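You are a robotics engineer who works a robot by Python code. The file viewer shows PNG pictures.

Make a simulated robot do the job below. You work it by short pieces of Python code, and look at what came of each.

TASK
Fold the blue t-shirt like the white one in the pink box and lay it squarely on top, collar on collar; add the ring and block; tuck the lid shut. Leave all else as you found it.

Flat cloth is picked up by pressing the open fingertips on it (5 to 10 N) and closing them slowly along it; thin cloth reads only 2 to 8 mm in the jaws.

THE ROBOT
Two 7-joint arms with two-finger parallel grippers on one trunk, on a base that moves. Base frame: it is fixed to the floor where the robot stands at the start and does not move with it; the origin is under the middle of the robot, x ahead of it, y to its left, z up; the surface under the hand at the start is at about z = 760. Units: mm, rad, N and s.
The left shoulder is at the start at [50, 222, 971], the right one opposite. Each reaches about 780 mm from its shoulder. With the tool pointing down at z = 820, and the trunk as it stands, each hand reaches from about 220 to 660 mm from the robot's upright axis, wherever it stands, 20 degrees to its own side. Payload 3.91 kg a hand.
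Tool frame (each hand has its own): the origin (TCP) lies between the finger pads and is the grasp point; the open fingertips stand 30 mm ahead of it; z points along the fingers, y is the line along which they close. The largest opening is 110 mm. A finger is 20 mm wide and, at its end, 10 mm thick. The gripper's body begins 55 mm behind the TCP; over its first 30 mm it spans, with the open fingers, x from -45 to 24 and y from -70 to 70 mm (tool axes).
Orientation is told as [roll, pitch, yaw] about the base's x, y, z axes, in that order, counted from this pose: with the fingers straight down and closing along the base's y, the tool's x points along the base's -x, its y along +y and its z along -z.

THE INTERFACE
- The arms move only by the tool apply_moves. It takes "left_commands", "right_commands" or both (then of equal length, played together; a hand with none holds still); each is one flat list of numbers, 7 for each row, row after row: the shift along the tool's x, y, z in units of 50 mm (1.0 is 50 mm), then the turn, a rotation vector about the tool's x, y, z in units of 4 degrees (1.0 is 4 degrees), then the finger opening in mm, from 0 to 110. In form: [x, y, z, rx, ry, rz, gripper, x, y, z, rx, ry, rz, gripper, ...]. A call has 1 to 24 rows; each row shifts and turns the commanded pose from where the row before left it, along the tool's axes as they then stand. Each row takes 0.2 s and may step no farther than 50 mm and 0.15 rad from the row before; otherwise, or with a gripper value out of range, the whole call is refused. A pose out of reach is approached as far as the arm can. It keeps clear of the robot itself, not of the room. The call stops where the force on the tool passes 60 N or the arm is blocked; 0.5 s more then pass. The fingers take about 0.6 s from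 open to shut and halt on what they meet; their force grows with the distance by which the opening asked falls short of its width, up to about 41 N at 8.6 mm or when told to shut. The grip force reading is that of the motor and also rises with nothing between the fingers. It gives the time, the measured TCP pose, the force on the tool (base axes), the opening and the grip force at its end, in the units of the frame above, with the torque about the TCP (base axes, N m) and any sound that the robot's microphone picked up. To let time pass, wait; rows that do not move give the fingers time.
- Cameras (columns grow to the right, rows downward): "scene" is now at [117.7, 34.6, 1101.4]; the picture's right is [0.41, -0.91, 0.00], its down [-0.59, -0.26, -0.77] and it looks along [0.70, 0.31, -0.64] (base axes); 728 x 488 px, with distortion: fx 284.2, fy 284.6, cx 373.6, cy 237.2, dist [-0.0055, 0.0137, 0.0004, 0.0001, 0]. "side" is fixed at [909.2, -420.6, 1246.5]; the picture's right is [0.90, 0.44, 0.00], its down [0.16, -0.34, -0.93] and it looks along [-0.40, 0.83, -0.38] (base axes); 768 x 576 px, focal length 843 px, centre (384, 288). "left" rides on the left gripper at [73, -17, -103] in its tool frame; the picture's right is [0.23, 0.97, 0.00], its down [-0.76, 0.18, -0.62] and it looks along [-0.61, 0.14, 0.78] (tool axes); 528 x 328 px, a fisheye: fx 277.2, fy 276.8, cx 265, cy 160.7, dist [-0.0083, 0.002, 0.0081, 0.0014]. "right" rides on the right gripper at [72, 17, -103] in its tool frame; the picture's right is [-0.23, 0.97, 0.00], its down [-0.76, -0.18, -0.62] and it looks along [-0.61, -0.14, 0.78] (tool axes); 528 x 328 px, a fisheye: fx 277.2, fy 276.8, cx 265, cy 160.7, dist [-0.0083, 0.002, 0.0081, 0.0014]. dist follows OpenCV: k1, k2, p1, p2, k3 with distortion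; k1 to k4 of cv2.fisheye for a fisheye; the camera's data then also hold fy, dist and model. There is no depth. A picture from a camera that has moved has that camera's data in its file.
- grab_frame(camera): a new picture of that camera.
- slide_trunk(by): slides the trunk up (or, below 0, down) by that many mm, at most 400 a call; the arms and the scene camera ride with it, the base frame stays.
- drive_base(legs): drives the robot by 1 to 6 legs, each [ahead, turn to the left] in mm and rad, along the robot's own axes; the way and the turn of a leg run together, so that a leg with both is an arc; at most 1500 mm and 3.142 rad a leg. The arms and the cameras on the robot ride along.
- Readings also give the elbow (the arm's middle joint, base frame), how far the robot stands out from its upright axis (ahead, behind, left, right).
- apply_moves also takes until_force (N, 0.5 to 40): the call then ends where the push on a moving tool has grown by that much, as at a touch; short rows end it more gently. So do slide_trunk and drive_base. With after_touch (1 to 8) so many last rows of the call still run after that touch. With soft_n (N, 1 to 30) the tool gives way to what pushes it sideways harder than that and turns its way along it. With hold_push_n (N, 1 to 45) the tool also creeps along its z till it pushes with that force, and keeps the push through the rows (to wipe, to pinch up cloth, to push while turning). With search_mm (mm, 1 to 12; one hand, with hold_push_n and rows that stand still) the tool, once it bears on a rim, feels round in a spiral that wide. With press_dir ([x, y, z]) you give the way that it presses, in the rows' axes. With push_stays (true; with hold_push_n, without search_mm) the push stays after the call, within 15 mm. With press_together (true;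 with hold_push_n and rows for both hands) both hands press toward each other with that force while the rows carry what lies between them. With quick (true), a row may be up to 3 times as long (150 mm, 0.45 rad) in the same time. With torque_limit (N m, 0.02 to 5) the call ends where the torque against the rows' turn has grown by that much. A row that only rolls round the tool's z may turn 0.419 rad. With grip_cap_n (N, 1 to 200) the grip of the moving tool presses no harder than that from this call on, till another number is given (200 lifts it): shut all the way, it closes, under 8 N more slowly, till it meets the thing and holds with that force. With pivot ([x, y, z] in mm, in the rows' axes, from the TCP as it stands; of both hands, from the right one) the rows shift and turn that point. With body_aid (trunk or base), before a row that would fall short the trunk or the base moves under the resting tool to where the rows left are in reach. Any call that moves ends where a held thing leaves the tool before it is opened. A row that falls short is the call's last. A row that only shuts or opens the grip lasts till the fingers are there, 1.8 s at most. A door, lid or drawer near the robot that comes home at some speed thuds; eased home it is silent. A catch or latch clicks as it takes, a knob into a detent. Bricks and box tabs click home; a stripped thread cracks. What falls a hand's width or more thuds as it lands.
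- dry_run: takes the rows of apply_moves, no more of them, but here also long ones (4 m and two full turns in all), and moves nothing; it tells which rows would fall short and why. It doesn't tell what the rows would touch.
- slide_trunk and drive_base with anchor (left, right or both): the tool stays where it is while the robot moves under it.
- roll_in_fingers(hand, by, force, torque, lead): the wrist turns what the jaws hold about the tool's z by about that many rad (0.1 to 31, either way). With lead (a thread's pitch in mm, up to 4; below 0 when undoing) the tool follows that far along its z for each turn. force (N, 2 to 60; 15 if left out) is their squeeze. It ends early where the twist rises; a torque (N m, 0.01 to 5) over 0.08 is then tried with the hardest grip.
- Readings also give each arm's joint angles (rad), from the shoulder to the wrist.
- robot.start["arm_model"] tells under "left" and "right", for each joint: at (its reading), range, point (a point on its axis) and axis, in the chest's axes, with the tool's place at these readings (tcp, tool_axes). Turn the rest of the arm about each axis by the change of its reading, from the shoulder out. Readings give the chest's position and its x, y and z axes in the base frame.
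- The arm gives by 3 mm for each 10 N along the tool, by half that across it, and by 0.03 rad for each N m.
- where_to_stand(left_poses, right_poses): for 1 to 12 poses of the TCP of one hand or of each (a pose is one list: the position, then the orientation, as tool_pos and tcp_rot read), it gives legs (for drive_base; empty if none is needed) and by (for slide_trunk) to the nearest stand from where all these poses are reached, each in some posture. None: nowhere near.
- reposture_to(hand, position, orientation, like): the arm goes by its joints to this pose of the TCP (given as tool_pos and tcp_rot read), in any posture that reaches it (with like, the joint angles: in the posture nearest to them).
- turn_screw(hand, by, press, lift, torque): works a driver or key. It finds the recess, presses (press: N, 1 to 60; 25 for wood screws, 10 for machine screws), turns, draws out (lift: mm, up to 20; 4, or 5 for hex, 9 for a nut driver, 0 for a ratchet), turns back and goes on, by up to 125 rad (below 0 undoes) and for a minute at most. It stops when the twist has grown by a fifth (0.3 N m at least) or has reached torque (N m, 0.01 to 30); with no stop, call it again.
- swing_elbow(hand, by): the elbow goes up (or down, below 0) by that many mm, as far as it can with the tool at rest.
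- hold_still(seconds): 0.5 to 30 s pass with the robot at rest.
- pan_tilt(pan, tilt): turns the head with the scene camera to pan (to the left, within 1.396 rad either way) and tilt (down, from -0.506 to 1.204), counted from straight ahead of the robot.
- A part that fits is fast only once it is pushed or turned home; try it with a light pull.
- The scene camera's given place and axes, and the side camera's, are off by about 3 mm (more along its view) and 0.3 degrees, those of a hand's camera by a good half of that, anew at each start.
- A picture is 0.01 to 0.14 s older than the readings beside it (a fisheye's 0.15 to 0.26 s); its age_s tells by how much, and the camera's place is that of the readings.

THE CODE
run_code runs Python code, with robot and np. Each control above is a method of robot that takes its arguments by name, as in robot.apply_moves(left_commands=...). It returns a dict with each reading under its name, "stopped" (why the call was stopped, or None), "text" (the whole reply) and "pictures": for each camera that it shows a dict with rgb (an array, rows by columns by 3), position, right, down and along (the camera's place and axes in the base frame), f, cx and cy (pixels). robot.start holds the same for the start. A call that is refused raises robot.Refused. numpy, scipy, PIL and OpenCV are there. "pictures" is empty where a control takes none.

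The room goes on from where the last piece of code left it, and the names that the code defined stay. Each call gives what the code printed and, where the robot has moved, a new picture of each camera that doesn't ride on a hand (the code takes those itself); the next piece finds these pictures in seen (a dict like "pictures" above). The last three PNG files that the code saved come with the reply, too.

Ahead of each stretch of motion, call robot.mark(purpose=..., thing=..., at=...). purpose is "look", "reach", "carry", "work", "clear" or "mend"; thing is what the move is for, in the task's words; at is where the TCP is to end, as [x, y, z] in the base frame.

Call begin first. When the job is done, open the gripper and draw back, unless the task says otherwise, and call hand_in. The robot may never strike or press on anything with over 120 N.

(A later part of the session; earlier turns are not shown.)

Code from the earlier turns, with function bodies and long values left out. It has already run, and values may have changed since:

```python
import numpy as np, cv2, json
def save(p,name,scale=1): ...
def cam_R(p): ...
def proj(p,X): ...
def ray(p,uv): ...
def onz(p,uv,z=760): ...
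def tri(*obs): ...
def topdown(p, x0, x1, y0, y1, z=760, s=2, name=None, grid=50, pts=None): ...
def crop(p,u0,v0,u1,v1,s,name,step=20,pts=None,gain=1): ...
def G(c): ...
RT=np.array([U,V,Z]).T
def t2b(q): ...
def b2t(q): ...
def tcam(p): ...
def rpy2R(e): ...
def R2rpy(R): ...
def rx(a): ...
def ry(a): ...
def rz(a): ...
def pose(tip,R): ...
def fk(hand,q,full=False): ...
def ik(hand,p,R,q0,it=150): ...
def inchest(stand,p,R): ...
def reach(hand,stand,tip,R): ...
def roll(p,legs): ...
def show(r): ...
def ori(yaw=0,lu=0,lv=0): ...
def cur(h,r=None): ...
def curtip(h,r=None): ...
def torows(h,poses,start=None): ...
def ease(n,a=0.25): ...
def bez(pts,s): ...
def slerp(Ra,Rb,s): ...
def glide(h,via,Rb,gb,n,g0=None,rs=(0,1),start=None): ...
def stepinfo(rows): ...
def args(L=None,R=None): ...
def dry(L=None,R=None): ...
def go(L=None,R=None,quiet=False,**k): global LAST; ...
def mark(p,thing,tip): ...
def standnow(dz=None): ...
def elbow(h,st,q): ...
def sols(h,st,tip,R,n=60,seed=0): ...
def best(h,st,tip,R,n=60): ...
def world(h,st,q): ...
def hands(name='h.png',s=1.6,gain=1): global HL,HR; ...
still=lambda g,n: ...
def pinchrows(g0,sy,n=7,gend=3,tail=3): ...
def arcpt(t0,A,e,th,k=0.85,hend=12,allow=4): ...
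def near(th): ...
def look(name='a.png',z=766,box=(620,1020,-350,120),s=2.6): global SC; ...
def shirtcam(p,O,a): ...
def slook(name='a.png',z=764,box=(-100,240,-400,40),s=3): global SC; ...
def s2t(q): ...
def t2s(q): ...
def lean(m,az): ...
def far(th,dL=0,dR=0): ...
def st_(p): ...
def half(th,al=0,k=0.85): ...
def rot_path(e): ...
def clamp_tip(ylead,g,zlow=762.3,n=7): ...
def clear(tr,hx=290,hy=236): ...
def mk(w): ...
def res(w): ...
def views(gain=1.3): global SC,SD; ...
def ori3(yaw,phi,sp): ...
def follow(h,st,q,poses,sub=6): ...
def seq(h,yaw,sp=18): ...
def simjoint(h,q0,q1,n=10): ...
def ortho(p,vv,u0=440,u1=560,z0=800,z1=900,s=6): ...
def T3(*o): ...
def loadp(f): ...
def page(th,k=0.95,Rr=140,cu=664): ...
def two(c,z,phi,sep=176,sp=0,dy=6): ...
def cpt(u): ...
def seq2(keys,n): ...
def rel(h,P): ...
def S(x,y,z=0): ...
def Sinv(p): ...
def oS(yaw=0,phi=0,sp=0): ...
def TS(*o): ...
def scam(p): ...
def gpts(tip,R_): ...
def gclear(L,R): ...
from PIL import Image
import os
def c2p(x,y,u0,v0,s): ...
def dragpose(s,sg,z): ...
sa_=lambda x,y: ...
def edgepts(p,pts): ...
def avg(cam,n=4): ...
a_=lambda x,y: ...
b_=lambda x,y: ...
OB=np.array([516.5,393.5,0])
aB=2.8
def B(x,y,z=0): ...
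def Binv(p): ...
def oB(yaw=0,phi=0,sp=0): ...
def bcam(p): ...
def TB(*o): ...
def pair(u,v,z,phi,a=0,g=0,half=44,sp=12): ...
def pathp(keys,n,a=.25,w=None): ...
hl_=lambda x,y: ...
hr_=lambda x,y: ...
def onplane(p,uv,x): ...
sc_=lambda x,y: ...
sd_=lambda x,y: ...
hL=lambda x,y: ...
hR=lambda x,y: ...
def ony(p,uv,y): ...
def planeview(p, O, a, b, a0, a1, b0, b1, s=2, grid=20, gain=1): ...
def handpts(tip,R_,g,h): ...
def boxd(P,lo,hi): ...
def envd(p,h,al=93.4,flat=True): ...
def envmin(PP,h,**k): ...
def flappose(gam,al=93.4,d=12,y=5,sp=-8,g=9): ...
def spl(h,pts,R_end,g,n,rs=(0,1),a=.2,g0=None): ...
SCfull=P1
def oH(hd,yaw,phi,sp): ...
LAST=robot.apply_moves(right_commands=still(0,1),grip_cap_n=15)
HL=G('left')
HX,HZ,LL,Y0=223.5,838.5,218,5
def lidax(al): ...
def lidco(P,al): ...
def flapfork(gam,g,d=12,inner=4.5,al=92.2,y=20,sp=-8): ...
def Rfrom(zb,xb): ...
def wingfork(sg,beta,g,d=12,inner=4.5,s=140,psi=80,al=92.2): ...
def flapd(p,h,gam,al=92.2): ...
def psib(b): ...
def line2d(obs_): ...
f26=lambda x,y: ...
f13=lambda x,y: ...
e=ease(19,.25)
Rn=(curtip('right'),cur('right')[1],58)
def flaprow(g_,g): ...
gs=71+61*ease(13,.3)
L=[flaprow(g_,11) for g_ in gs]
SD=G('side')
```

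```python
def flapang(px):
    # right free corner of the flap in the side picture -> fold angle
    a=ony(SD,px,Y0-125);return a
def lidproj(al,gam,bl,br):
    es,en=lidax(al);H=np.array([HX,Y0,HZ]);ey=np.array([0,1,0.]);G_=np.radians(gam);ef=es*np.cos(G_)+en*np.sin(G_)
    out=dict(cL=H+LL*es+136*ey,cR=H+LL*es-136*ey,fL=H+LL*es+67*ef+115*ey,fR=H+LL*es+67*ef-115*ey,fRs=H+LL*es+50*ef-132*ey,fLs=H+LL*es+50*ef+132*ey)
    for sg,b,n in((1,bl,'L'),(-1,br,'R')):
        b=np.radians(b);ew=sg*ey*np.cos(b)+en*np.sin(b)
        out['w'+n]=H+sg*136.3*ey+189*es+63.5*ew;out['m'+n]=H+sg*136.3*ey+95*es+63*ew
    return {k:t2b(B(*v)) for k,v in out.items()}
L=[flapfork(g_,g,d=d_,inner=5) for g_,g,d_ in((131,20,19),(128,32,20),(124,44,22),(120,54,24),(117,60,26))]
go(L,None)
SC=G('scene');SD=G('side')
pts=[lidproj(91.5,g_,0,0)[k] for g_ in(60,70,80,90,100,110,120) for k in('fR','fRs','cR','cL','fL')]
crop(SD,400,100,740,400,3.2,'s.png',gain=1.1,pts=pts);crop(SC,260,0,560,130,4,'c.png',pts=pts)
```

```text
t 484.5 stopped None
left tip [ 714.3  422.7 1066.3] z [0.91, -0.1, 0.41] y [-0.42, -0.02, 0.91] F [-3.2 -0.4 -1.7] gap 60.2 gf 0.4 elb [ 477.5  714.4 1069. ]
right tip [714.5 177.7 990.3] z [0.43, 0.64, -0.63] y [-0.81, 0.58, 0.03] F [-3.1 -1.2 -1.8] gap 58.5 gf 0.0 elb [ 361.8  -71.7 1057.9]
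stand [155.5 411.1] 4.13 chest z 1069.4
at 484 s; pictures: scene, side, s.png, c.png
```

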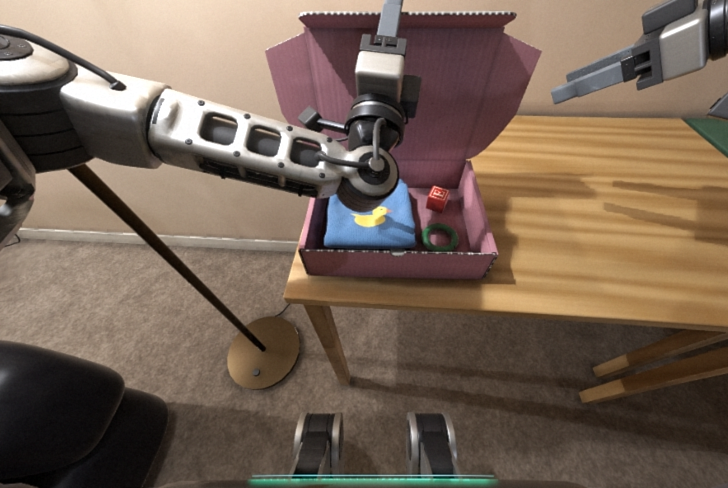

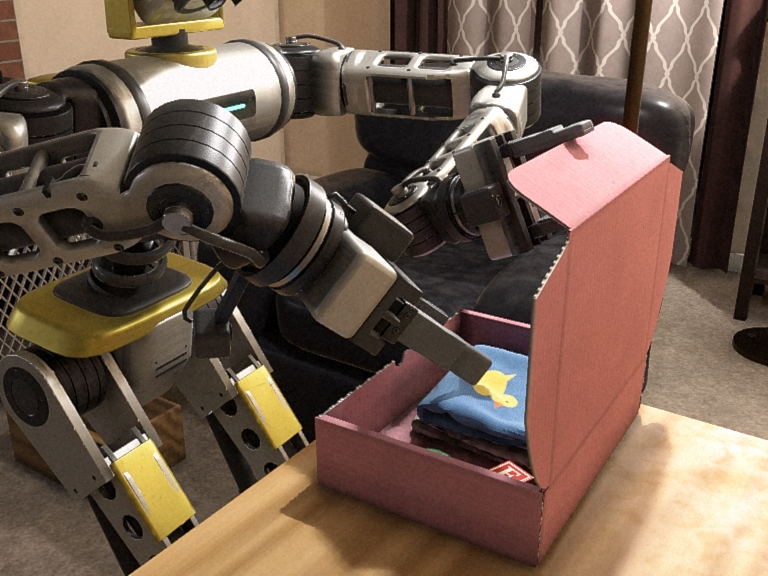

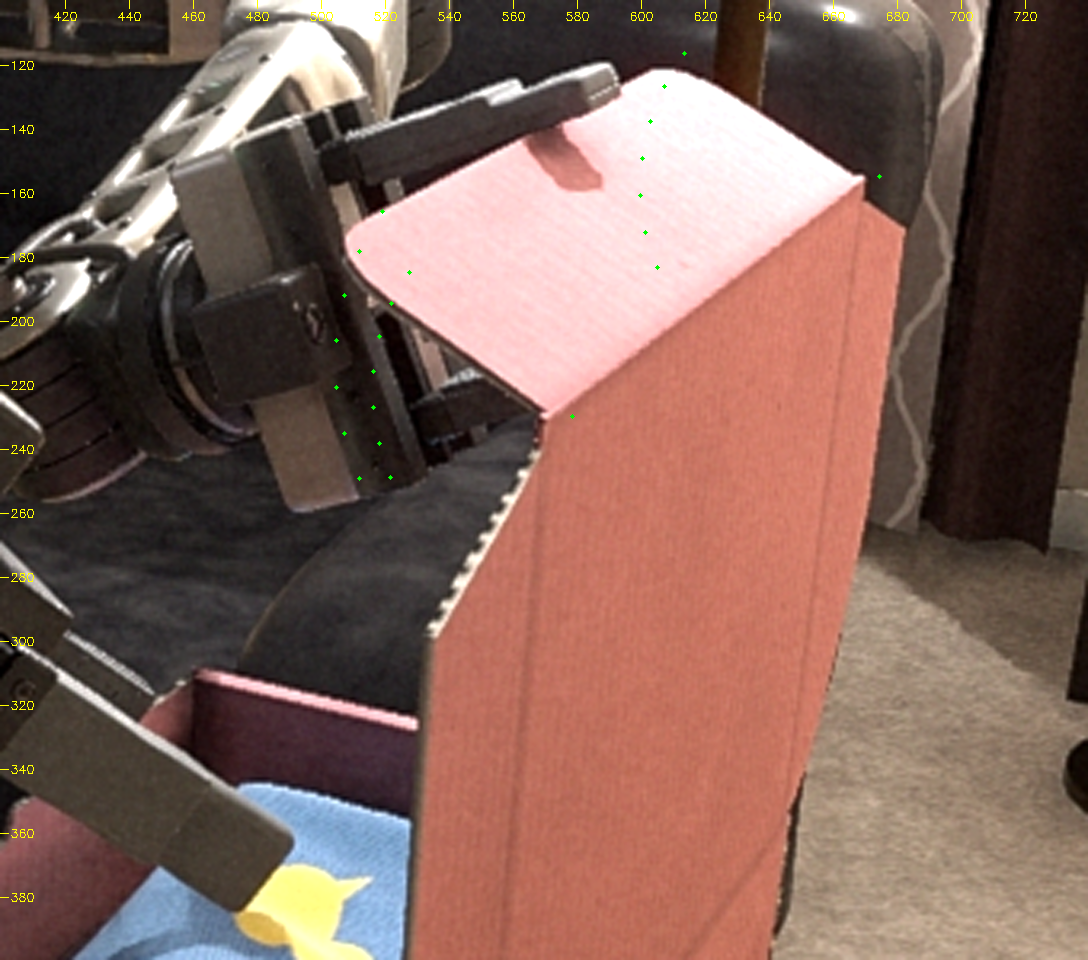

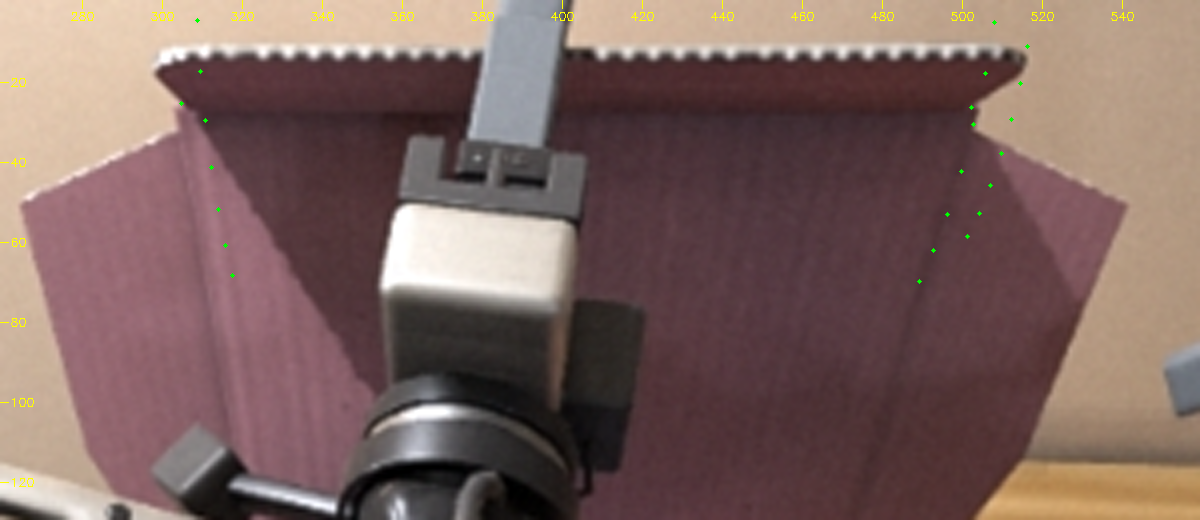

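```python
def linexy(obs_):
    A=[];b=[]
    for p,uv in obs_:
        q=tcam(p);d=ray(q,[uv])[0];n=np.array([-d[1],d[0]]);n/=np.linalg.norm(n);A.append(n);b.append(n@q['position'][:2])
    s=np.linalg.lstsq(np.array(A),np.array(b),rcond=None)[0];return np.round(s,1),np.round(np.array(A)@s-b,1)
print(linexy([(SD,(640,20)),(SD,(632,100)),(SCfull,(12,107)),(SCfull,(137,230)),(SCfull,(255,340))]))
def segd(p,a,b):
    p,a,b=[np.array(x,float)[:2] for x in(p,a,b)];t=np.clip((p-a)@(b-a)/((b-a)@(b-a)),0,1);return np.linalg.norm(p-a-t*(b-a))
WL=wingfork(1,46,62,d=92,s=150,psi=52);print(np.round(WL[0]),np.round(WL[0]-220*np.array(b2t(WL[1][:,2]*1000))/1000))
t0=Binv(curtip('left'));print(t0)
L=spl('left',[B(165,24,1074),B(125,70,1062),B(120,170,1020),WL[0]],WL[1],62,22,rs=(.1,1),g0=60)
dry(L,None);print(envmin(L,'left',al=92.2));print([round(flapd(p,'left',55)) for p in L]);print([round(flapd(p,'left',30)) for p in L])
qL=np.array(LAST['left_joint angles'])
PP=L[::4]+[L[-1]]
o=follow('left',standnow(),qL,PP)
for x,p in zip(o,PP):
    wr=p[0]-220*np.array(b2t(p[1][:,2]*1000))/1000;print('  ',x,np.round(wr),round(segd((579,882),x[3],wr)))
```

```text
(array([582.7, 873.9]), array([-0.4,  0.6, -1.5, -5.9,  7.3]))
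[687. 626. 990.] [ 562.  741. 1130.]
[ 198.9   19.5 1066.3]
{'left_commands': (np.float64(20.2), np.float64(0.122))}
every row is in reach
{'front': 81, 'R': 167, 'L': 109, 'back': 148, 'pile': 114, 'table': 159, 'lid': 14}
[-1, 0, 5, 15, 24, 34, 42, 49, 49, 49, 48, 48, 55, 68, 83, 95, 104, 109, 104, 99, 97, 96]
[21, 24, 30, 39, 47, 57, 66, 72, 74, 74, 74, 76, 81, 90, 99, 106, 110, 113, 113, 109, 107, 106]
   ([1.21, 0.31, -1.5, 1.84, -0.77, -1.33, -0.01], np.float64(0.1), np.float64(0.0), [455.0, 726.0, 970.0]) [513. 444. 976.] 199
   ([1.0, 0.28, -1.26, 2.02, -0.74, -1.32, -0.24], np.float64(0.2), np.float64(0.0), [432.0, 717.0, 916.0]) [ 470.  443. 1001.] 221
   ([0.75, 0.21, -0.88, 2.32, -0.38, -1.51, -0.43], np.float64(0.1), np.float64(0.0), [395.0, 696.0, 862.0]) [ 418.  490. 1063.] 262
   ([0.71, 0.33, -0.49, 2.42, 0.23, -1.68, -0.3], np.float64(0.0), np.float64(0.0), [382.0, 735.0, 865.0]) [ 425.  582. 1106.] 246
   ([0.87, 0.82, -0.47, 2.21, 1.01, -1.39, 0.06], np.float64(0.0), np.float64(0.0), [346.0, 858.0, 948.0]) [ 480.  678. 1130.] 201
   ([1.02, 0.89, -0.61, 1.84, 1.4, -1.26, -0.06], np.float64(0.0), np.float64(0.0), [350.0, 870.0, 980.0]) [ 558.  738. 1131.] 133
   ([1.09, 0.93, -0.72, 1.82, 1.46, -1.19, -0.06], np.float64(0.0), np.float64(0.0), [346.0, 878.0, 996.0]) [ 562.  741. 1130.] 128
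at 484 s; pictures: scene, side
```

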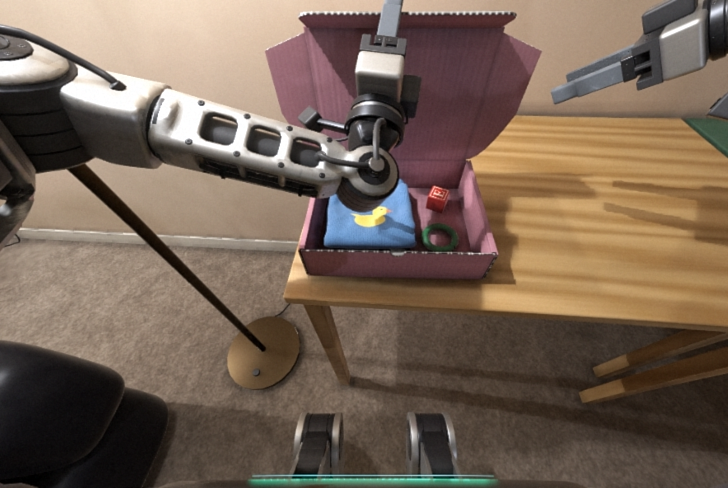

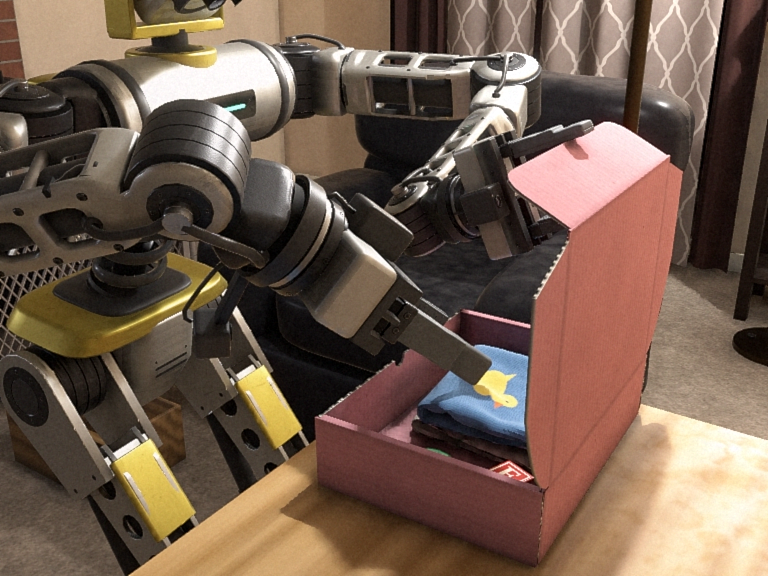

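```python
mark('reach','lid',wingfork(1,46,62)[0])
go(L[:7],None)
SC=G('scene');SD=G('side')
pts=[lidproj(91.5,g_,0,0)[k] for g_ in(0,10,20,30,40,50,60,70) for k in('fR','fRs','cR','cL','fL')]
crop(SD,440,60,740,340,3.4,'s.png',gain=1.1,pts=pts)
```

```text
t 486.9 stopped None
left tip [ 651.5  445.4 1068.6] z [0.98, -0.06, 0.16] y [-0.15, 0.22, 0.97] F [-3.9 -0.7  0. ] gap 60.2 gf 0.0 elb [ 466.8  745.2 1063. ]
right tip [714.5 177.7 990.3] z [0.43, 0.64, -0.63] y [-0.81, 0.58, 0.03] F [-2.3 -1.7 -1.8] gap 58.5 gf 0.0 elb [ 361.8  -71.7 1059. ]
stand [155.5 411.1] 4.13 chest z 1070.6
at 487 s; pictures: scene, side, s.png
```

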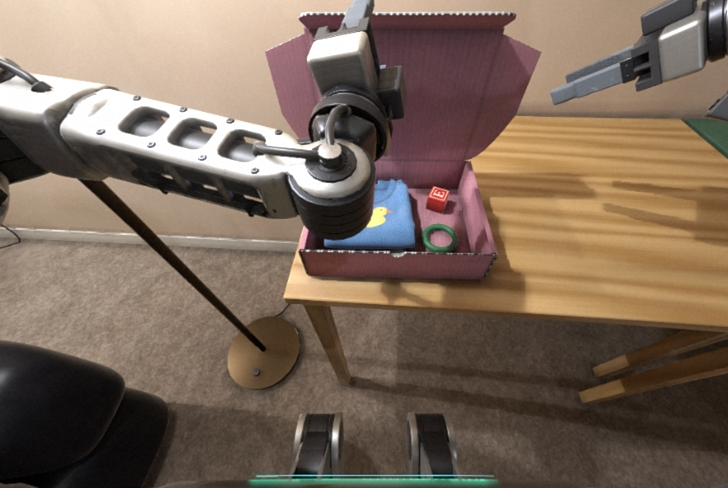

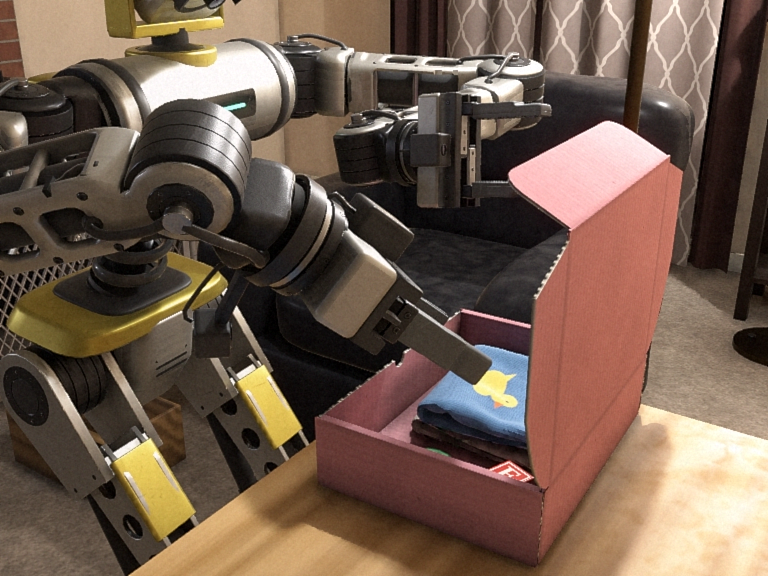

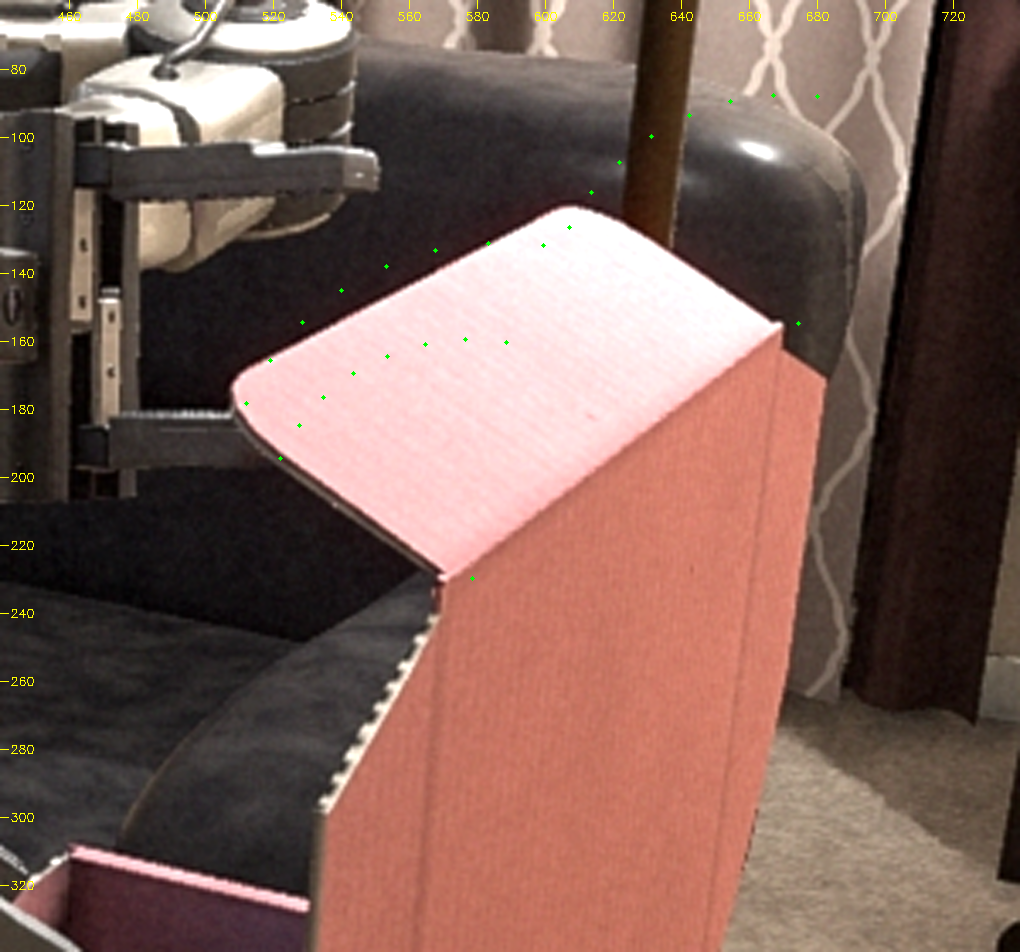

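```python
def handpts(tip,R_,g,h):
    P=[]
    for zb,t in((0,10),(10,10),(22,11),(30,16),(42,17),(55,18),(70,18),(85,20)):
        for sx in(-10,10):
            for sy in(-1,1): P+=[[sx,sy*g/2,-zb],[sx,sy*(g/2+t),-zb]]
    for zb in(85,100,115,130):
        for x in(-45,-34,-22,-11,0,12,24):
            for y in np.linspace(-70,70,11): P.append([x,y,-zb])
    for zb in(115,135,160):
        for y in(-22,0,22): P.append([-60,y,-zb])
    for zb in(150,185,220,250):
        for a in np.arange(0,6.28,.785): P.append([48*np.cos(a),48*np.sin(a),-zb])
    cy=-19 if h=='left' else 19
    P+=[[x,cy+dy,-z] for x,z in((88,120),(56,144),(109,149),(79,173),(72,131),(98,134)) for dy in(-22,0,22)]
    W=t2b(tip)+np.array(P,float)@R_.T
    return (W@RT-OB)@rz(aB)
YC={1:Y0+136.3,-1:Y0-136.3};S0,W0,PSI=170,42,31
def wingclamp(sg,beta,al,g,back=0,off=0,out=0):
    es,en=lidax(al);ey=np.array([0,sg,0.]);b=np.radians(beta);ps=np.radians(PSI)
    ew=ey*np.cos(b)+en*np.sin(b);eo=ey*np.sin(b)-en*np.cos(b);dz_=-(ew*np.sin(ps)+es*np.cos(ps))
    tip=np.array([HX,YC[sg],HZ])+S0*es+W0*ew+off*eo-back*dz_+out*ew
    return (B(*tip),Rfrom(dz_,ew),g)
st=standnow();qL=np.array(LAST['left_joint angles']);qR=np.array(LAST['right_joint angles'])
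AL=89.7
for sg,h,q in((1,'left',qL),(-1,'right',qR)):
    PP=[wingclamp(sg,22,AL,40,back=50,off=15),wingclamp(sg,22,AL,40,off=15)]+[wingclamp(sg,b,a,3) for b,a in((22,AL),(55,85),(80,78),(94,70),(94,55),(94,42),(94,30))]
    o=follow(h,st,q,[(curtip(h),cur(h)[1])]+PP)[1:]
    for x,p,a in zip(o,PP,(AL,AL,AL,85,78,70,55,42,30)):
        e_=envd(p,h,al=a,flat=False);print(h,x,'flap',round(flapd(p,h,63,a)),{k:round(v) for k,v in e_.items() if k in('front','R','L','table','lid')})
```

```text
left ([1.62, 0.59, -1.01, 1.14, 1.68, -1.68, -0.59], np.float64(0.1), np.float64(0.0), [435.0, 803.0, 1094.0]) flap 56 {'front': 278, 'R': 391, 'L': 214, 'table': 285, 'lid': 60}
left ([1.7, 0.61, -1.34, 1.18, 1.86, -1.44, -0.61], np.float64(0.1), np.float64(0.0), [430.0, 807.0, 1107.0]) flap 33 {'front': 251, 'R': 348, 'L': 167, 'table': 242, 'lid': 34}
left ([1.72, 0.65, -1.38, 1.27, 1.89, -1.41, -0.56], np.float64(0.0), np.float64(0.0), [423.0, 816.0, 1111.0]) flap 33 {'front': 253, 'R': 349, 'L': 167, 'table': 242, 'lid': 34}
left ([1.79, 0.78, -1.47, 1.79, 1.5, -1.23, 0.41], np.float64(0.0), np.float64(0.0), [394.0, 846.0, 1121.0]) flap 15 {'front': 222, 'R': 332, 'L': 160, 'table': 238, 'lid': 33}
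left ([1.84, 0.71, -1.57, 2.05, 1.13, -1.36, 1.19], np.float64(0.0), np.float64(0.0), [405.0, 831.0, 1134.0]) flap 10 {'front': 184, 'R': 301, 'L': 150, 'table': 228, 'lid': 32}
left ([1.92, 0.61, -1.73, 2.2, 0.93, -1.49, 1.7], np.float64(0.0), np.float64(0.0), [420.0, 805.0, 1154.0]) flap 5 {'front': 154, 'R': 269, 'L': 137, 'table': 215, 'lid': 31}
left ([1.84, 0.54, -1.93, 2.43, 0.48, -1.69, 2.02], np.float64(0.0), np.float64(0.0), [436.0, 791.0, 1133.0]) flap 5 {'front': 99, 'R': 237, 'L': 99, 'table': 154, 'lid': 31}
left ([1.4, 0.54, -1.93, 2.45, -0.17, -1.94, 1.88], np.float64(0.2), np.float64(0.0), [439.0, 790.0, 1019.0]) flap 5 {'front': 67, 'R': 214, 'L': 68, 'table': 82, 'lid': 31}
left ([0.79, 0.62, -1.69, 2.32, -0.88, -1.74, 1.6], np.float64(0.1), np.float64(0.0), [356.0, 804.0, 890.0]) flap 5 {'front': 36, 'R': 202, 'L': 36, 'table': 15, 'lid': 31}
right ([1.77, 0.8, -1.3, 1.14, 1.91, -1.6, -0.72], np.float64(0.2), np.float64(0.0), [452.0, 8.0, 1119.0]) flap 56 {'front': 277, 'R': 213, 'L': 387, 'table': 285, 'lid': 59}
right ([1.74, 0.79, -1.42, 1.19, 1.94, -1.46, -0.72], np.float64(0.1), np.float64(0.0), [455.0, 10.0, 1112.0]) flap 33 {'front': 250, 'R': 166, 'L': 344, 'table': 242, 'lid': 33}
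right ([1.74, 0.83, -1.41, 1.29, 1.94, -1.44, -0.66], np.float64(0.0), np.float64(0.0), [448.0, 1.0, 1110.0]) flap 33 {'front': 253, 'R': 167, 'L': 345, 'table': 242, 'lid': 33}
right ([1.78, 1.0, -1.46, 1.83, 1.55, -1.24, 0.27], np.float64(0.0), np.float64(0.0), [411.0, -35.0, 1110.0]) flap 15 {'front': 221, 'R': 160, 'L': 329, 'table': 238, 'lid': 32}
right ([1.8, 0.97, -1.52, 2.14, 1.15, -1.35, 1.05], np.float64(0.0), np.float64(0.0), [417.0, -30.0, 1114.0]) flap 10 {'front': 184, 'R': 150, 'L': 298, 'table': 228, 'lid': 32}
right ([1.83, 0.9, -1.64, 2.31, 0.89, -1.49, 1.55], np.float64(0.0), np.float64(0.0), [432.0, -14.0, 1122.0]) flap 5 {'front': 154, 'R': 137, 'L': 266, 'table': 215, 'lid': 31}
right ([1.63, 0.86, -1.76, 2.46, 0.36, -1.62, 1.76], np.float64(22.4), np.float64(1.3), [445.0, -6.0, 1080.0]) flap 5 {'front': 99, 'R': 100, 'L': 234, 'table': 154, 'lid': 31}
right ([1.26, 0.83, -1.88, 2.46, -0.35, -1.77, 1.82], np.float64(27.1), np.float64(1.9), [440.0, 1.0, 1000.0]) flap 5 {'front': 67, 'R': 69, 'L': 210, 'table': 82, 'lid': 31}
right ([0.64, 0.91, -1.56, 2.43, -0.94, -1.59, 1.67], np.float64(0.1), np.float64(0.0), [356.0, -22.0, 912.0]) flap 5 {'front': 36, 'R': 36, 'L': 198, 'table': 15, 'lid': 31}
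at 487 s; pictures: none, as the robot has not moved
```

```python
for dz in(170,230):
    st2=(st[0],st[1],st[2],dz);print(dz)
    for sg,h,q in((1,'left',qL),(-1,'right',qR)):
        PP=[wingclamp(sg,22,AL,40,back=50,off=15)]+[wingclamp(sg,b,a,3) for b,a in((22,AL),(55,85),(80,78),(94,70),(94,62),(94,55),(94,48),(94,42),(94,36),(94,30))]
        o=follow(h,st2,q,[(curtip(h),cur(h)[1])]+PP)[1:]
        for x,p in zip(o,PP):
            wr=p[0]-220*np.array(b2t(p[1][:,2]*1000))/1000;sh=np.array([139,632,971.5+dz] if sg>0 else [171,190,971.5+dz])
            print(h,x,round(np.linalg.norm(wr-sh)))
```

```text
170
left ([1.44, 0.64, -0.98, 1.27, 1.62, -1.57, -0.6], np.float64(0.1), np.float64(0.0), [425.0, 816.0, 1120.0]) 545
left ([1.49, 0.68, -1.26, 1.35, 1.73, -1.35, -0.56], np.float64(0.1), np.float64(0.0), [421.0, 823.0, 1129.0]) 532
left ([1.54, 0.81, -1.38, 1.85, 1.3, -1.19, 0.43], np.float64(0.0), np.float64(0.0), [395.0, 851.0, 1138.0]) 434
left ([1.56, 0.72, -1.5, 2.1, 0.89, -1.38, 1.22], np.float64(0.0), np.float64(0.0), [412.0, 833.0, 1140.0]) 376
left ([1.63, 0.61, -1.7, 2.21, 0.66, -1.55, 1.71], np.float64(0.1), np.float64(0.0), [433.0, 807.0, 1153.0]) 345
left ([1.58, 0.59, -1.83, 2.32, 0.4, -1.63, 1.87], np.float64(0.0), np.float64(0.0), [436.0, 803.0, 1140.0]) 316
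left ([1.36, 0.6, -1.8, 2.36, 0.08, -1.75, 1.83], np.float64(0.2), np.float64(0.0), [429.0, 803.0, 1084.0]) 302
left ([0.83, 0.62, -1.5, 2.35, -0.4, -1.71, 1.51], np.float64(0.2), np.float64(0.0), [367.0, 804.0, 972.0]) 300
left ([0.32, 0.55, -1.15, 2.3, -0.78, -1.42, 1.28], np.float64(0.1), np.float64(0.0), [270.0, 781.0, 894.0]) 309
left ([0.09, 0.5, -1.04, 2.22, -1.04, -1.21, 1.34], np.float64(0.0), np.float64(0.0), [215.0, 765.0, 875.0]) 326
left ([-0.01, 0.48, -1.0, 2.11, -1.28, -1.1, 1.51], np.float64(0.0), np.float64(0.0), [190.0, 758.0, 870.0]) 350
right ([1.56, 0.86, -1.21, 1.26, 1.82, -1.5, -0.73], np.float64(0.1), np.float64(0.0), [445.0, -6.0, 1146.0]) 545
right ([1.53, 0.87, -1.32, 1.37, 1.83, -1.35, -0.68], np.float64(0.1), np.float64(0.0), [444.0, -7.0, 1138.0]) 529
right ([1.54, 1.03, -1.38, 1.9, 1.39, -1.15, 0.29], np.float64(0.0), np.float64(0.0), [408.0, -41.0, 1139.0]) 424
right ([1.51, 0.99, -1.44, 2.18, 0.92, -1.32, 1.09], np.float64(0.0), np.float64(0.0), [419.0, -32.0, 1132.0]) 356
right ([1.49, 0.9, -1.57, 2.33, 0.61, -1.51, 1.56], np.float64(0.0), np.float64(0.0), [437.0, -15.0, 1126.0]) 318
right ([1.39, 0.92, -1.66, 2.44, 0.3, -1.56, 1.68], np.float64(0.0), np.float64(0.0), [431.0, -18.0, 1105.0]) 287
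right ([1.14, 0.91, -1.6, 2.46, -0.04, -1.61, 1.66], np.float64(3.9), np.float64(0.2), [416.0, -19.0, 1058.0]) 273
right ([0.74, 0.91, -1.41, 2.46, -0.41, -1.57, 1.56], np.float64(0.3), np.float64(0.0), [373.0, -21.0, 997.0]) 272
right ([0.36, 0.86, -1.18, 2.41, -0.72, -1.42, 1.49], np.float64(0.1), np.float64(0.0), [317.0, -16.0, 950.0]) 282
right ([0.11, 0.8, -1.04, 2.32, -0.98, -1.26, 1.54], np.float64(0.1), np.float64(0.0), [271.0, -8.0, 925.0]) 301
right ([-0.03, 0.74, -0.97, 2.2, -1.24, -1.16, 1.67], np.float64(0.1), np.float64(0.0), [240.0, 3.0, 911.0]) 327
230
left ([1.32, 0.67, -1.01, 1.32, 1.59, -1.46, -0.63], np.float64(0.2), np.float64(0.0), [415.0, 824.0, 1152.0]) 537
left ([1.33, 0.68, -1.2, 1.37, 1.64, -1.28, -0.59], np.float64(0.1), np.float64(0.0), [415.0, 823.0, 1151.0]) 530
left ([1.32, 0.8, -1.31, 1.86, 1.14, -1.15, 0.43], np.float64(0.0), np.float64(0.0), [390.0, 850.0, 1152.0]) 432
left ([1.29, 0.72, -1.42, 2.09, 0.67, -1.38, 1.18], np.float64(0.0), np.float64(0.0), [405.0, 831.0, 1139.0]) 378
left ([1.3, 0.61, -1.59, 2.17, 0.4, -1.57, 1.63], np.float64(0.0), np.float64(0.0), [423.0, 807.0, 1133.0]) 354
left ([1.19, 0.62, -1.67, 2.24, 0.11, -1.63, 1.7], np.float64(0.0), np.float64(0.0), [413.0, 807.0, 1105.0]) 333
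left ([0.84, 0.62, -1.5, 2.25, -0.27, -1.63, 1.55], np.float64(0.2), np.float64(0.0), [368.0, 805.0, 1034.0]) 327
left ([0.41, 0.58, -1.25, 2.21, -0.66, -1.44, 1.39], np.float64(0.2), np.float64(0.0), [289.0, 790.0, 967.0]) 333
left ([0.17, 0.53, -1.11, 2.14, -0.93, -1.25, 1.4], np.float64(0.1), np.float64(0.0), [233.0, 773.0, 941.0]) 347
left ([0.04, 0.5, -1.05, 2.03, -1.18, -1.13, 1.54], np.float64(0.1), np.float64(0.0), [201.0, 762.0, 932.0]) 369
left ([-0.02, 0.47, -1.04, 1.9, -1.42, -1.08, 1.74], np.float64(0.2), np.float64(0.0), [187.0, 753.0, 928.0]) 397
right ([1.4, 0.88, -1.16, 1.32, 1.76, -1.41, -0.76], np.float64(0.0), np.float64(0.0), [439.0, -11.0, 1174.0]) 537
right ([1.35, 0.87, -1.24, 1.39, 1.74, -1.28, -0.71], np.float64(0.1), np.float64(0.0), [440.0, -8.0, 1163.0]) 526
right ([1.32, 1.03, -1.31, 1.91, 1.24, -1.07, 0.3], np.float64(0.0), np.float64(0.0), [404.0, -41.0, 1164.0]) 422
right ([1.23, 0.97, -1.34, 2.17, 0.71, -1.28, 1.09], np.float64(0.0), np.float64(0.0), [412.0, -31.0, 1145.0]) 358
right ([1.16, 0.89, -1.44, 2.29, 0.37, -1.49, 1.51], np.float64(0.0), np.float64(0.0), [424.0, -13.0, 1123.0]) 327
right ([1.01, 0.9, -1.49, 2.36, 0.04, -1.51, 1.59], np.float64(0.0), np.float64(0.0), [407.0, -17.0, 1096.0]) 305
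right ([0.73, 0.9, -1.4, 2.36, -0.29, -1.49, 1.57], np.float64(0.2), np.float64(0.0), [374.0, -18.0, 1054.0]) 300
right ([0.42, 0.86, -1.25, 2.31, -0.62, -1.39, 1.55], np.float64(0.1), np.float64(0.0), [327.0, -15.0, 1013.0]) 307
right ([0.18, 0.8, -1.12, 2.23, -0.88, -1.27, 1.59], np.float64(0.1), np.float64(0.0), [284.0, -7.0, 987.0]) 323
right ([0.02, 0.74, -1.03, 2.12, -1.14, -1.17, 1.7], np.float64(0.1), np.float64(0.0), [251.0, 4.0, 971.0]) 347
right ([-0.06, 0.68, -0.99, 1.99, -1.38, -1.12, 1.86], np.float64(0.2), np.float64(0.0), [231.0, 17.0, 960.0]) 376
at 487 s; pictures: none, as the robot has not moved
```

```python
mark('reach','lid',wingclamp(1,22,AL,40)[0])
LAST=robot.slide_trunk(by=130);show(LAST)
PL=wingclamp(1,22,AL,42,back=48,off=16);PR=wingclamp(-1,22,AL,42,back=48,off=16)
print(Binv(PL[0]),Binv(PR[0]))
L=spl('left',[B(135,120,1165),B(175,190,1105),PL[0]],PL[1],42,21,rs=(0,.95),g0=60)
R=spl('right',[B(205,-215,1090),PR[0]],PR[1],42,21,rs=(0,.9),g0=58)
dry(L,R)
for h,PP in(('left',L),('right',R)): print([round(min(envd(p,h,al=AL,flat=False)['lid'],boxd(lidco(handpts(*p,h),AL),(0,-197,-2),(212,206,2)).min(),flapd(p,h,63,AL))) for p in PP])
st=standnow();qL=np.array(LAST['left_joint angles']);PP=L[::4]
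for x,p in zip(follow('left',st,qL,PP),PP):
    wr=p[0]-220*np.array(b2t(p[1][:,2]*1000))/1000;print('  ',x,np.round(wr),round(segd((583,874),x[3],wr)))
```

```text
t 489.1 stopped None
left tip [ 652.1  445.6 1197.3] z [0.99, -0.06, 0.16] y [-0.14, 0.21, 0.97] F [-2.5 -0.5 -1.4] gap 60.2 gf 0.1 elb [ 467.   744.2 1195. ]
right tip [ 714.6  177.8 1118.9] z [0.43, 0.64, -0.64] y [-0.81, 0.58, 0.03] F [-1.5 -1.9 -0.6] gap 58.5 gf 0.1 elb [ 361.8  -71.7 1188. ]
stand [155.5 411.1] 4.13 chest z 1200.3
[ 212.2  209.2 1049.6] [ 212.2 -199.2 1049.6]
{'left_commands': (np.float64(17.3), np.float64(0.101)), 'right_commands': (np.float64(4.9), np.float64(0.029))}
every row is in reach
[71, 70, 68, 66, 64, 62, 60, 58, 54, 48, 45, 38, 35, 35, 38, 37, 25, 18, 12, 12, 12]
[79, 78, 76, 72, 68, 64, 61, 57, 53, 49, 44, 40, 36, 32, 27, 22, 18, 15, 13, 12, 12]
   ([1.14, 0.36, -1.33, 2.2, -0.44, -1.56, -0.09], np.float64(0.1), np.float64(0.0), [444.0, 739.0, 1085.0]) [ 435.  462. 1164.] 194
   ([0.93, 0.37, -0.95, 2.32, -0.13, -1.57, -0.32], np.float64(0.0), np.float64(0.0), [416.0, 745.0, 1040.0]) [ 429.  509. 1206.] 211
   ([1.08, 0.64, -0.82, 2.3, 0.55, -1.56, -0.16], np.float64(0.1), np.float64(0.0), [402.0, 816.0, 1095.0]) [ 456.  580. 1253.] 190
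   ([1.28, 0.85, -0.96, 1.99, 1.16, -1.32, -0.25], np.float64(0.1), np.float64(0.0), [377.0, 862.0, 1151.0]) [ 535.  652. 1271.] 172
   ([1.4, 0.78, -1.13, 1.51, 1.6, -1.35, -0.53], np.float64(0.0), np.float64(0.0), [399.0, 846.0, 1171.0]) [ 634.  703. 1258.] 119
   ([1.45, 0.72, -1.24, 1.32, 1.74, -1.35, -0.64], np.float64(0.2), np.float64(0.0), [412.0, 832.0, 1179.0]) [ 670.  716. 1238.] 109
at 489 s; pictures: scene, side
```

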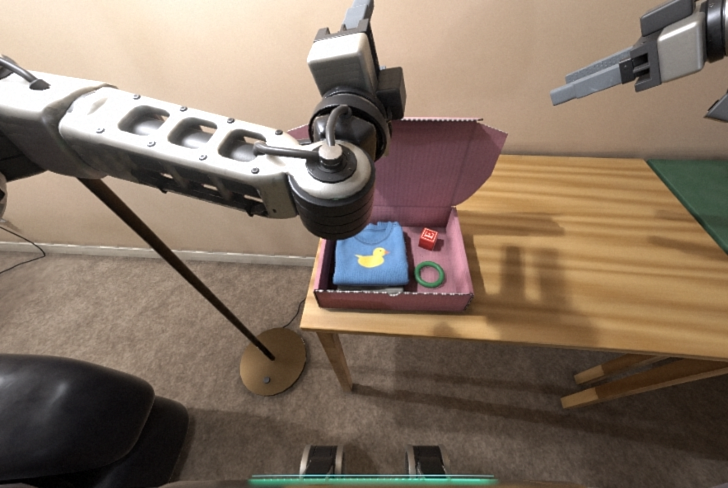

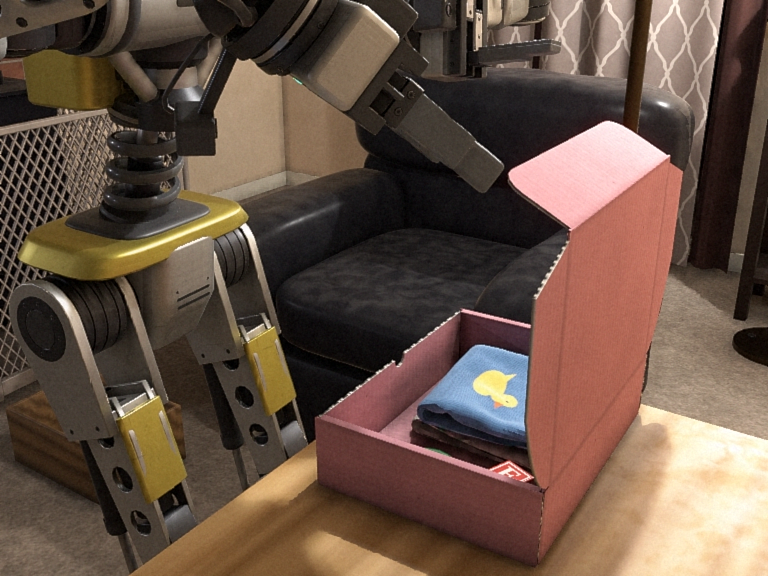

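```python
HR=G('right')
crop(HR,264,0,528,328,3.4,'hr.png',pts=[t2b([583,874,z]) for z in range(800,1700,100)])
print(np.round(proj(HR,[t2b([583,874,z]) for z in range(800,1700,100)])))
fr=sorted(f for f in os.listdir('pics') if f.endswith('.png'))
res=[]
for f in fr:
    try:p=loadp('pics/'+f)
    except Exception as e: continue
    X=t2b([583,874,1450]);d=X-p['position']
    if d@np.array(p['along'])<=0.25*np.linalg.norm(d):continue
    u,v=proj(p,[X])[0];h_,w_=p['rgb'].shape[:2]
    if 0<u<w_ and 0<v<h_ and not('side' not in f and 'scene' not in f and v>170):res.append((f,round(u),round(v)))
print(res)
```

```text
[[443.   3.]
 [457.  34.]
 [469.  67.]
 [479. 104.]
 [487. 141.]
 [493. 178.]
 [496. 214.]
 [497. 247.]
 [497. 278.]]
[]
at 489 s; pictures: hr.png
```

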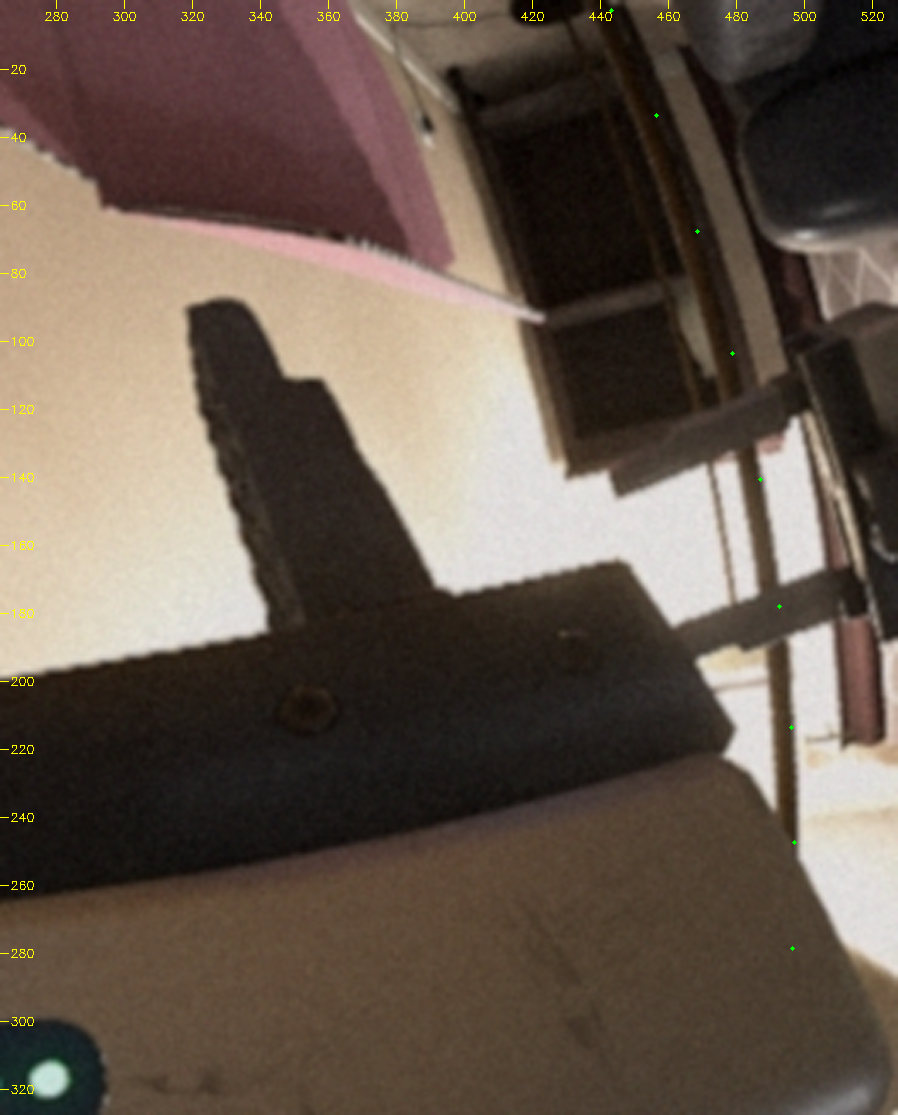

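```python
go(L,R)
hands('h1.png',1.3,1.2);SC=G('scene');SD=G('side')
es_=lidax(AL)[0]
a=planeview(HL,(HX-1.5,0,HZ),(0,1,0),es_,100,240,90,240,s=4.6,gain=1.1,grid=10);b=planeview(HR,(HX-1.5,0,HZ),(0,1,0),es_,-230,-90,90,240,s=4.6,gain=1.6,grid=10)
Image.fromarray(np.hstack([a,b])).save('lid1.png')
crop(SC,220,60,580,230,3.7,'c.png')
```

```text
t 493.8 stopped None
left tip [ 718.3  612.8 1050.8] z [0.22, -0.47, -0.86] y [0.91, 0.42, 0.0] F [-2.3  0.2  2. ] gap 43.4 gf 0.0 elb [ 410.9  833.8 1186. ]
right tip [ 737.9  205.1 1050.2] z [0.18, 0.49, -0.85] y [-0.94, 0.33, -0.0] F [-3.1 -1.1 -0.9] gap 41.5 gf 0.1 elb [ 438.   -13.7 1186. ]
stand [155.5 411.1] 4.13 chest z 1200.4
at 494 s; pictures: scene, side, h1.png, lid1.png, c.png
```

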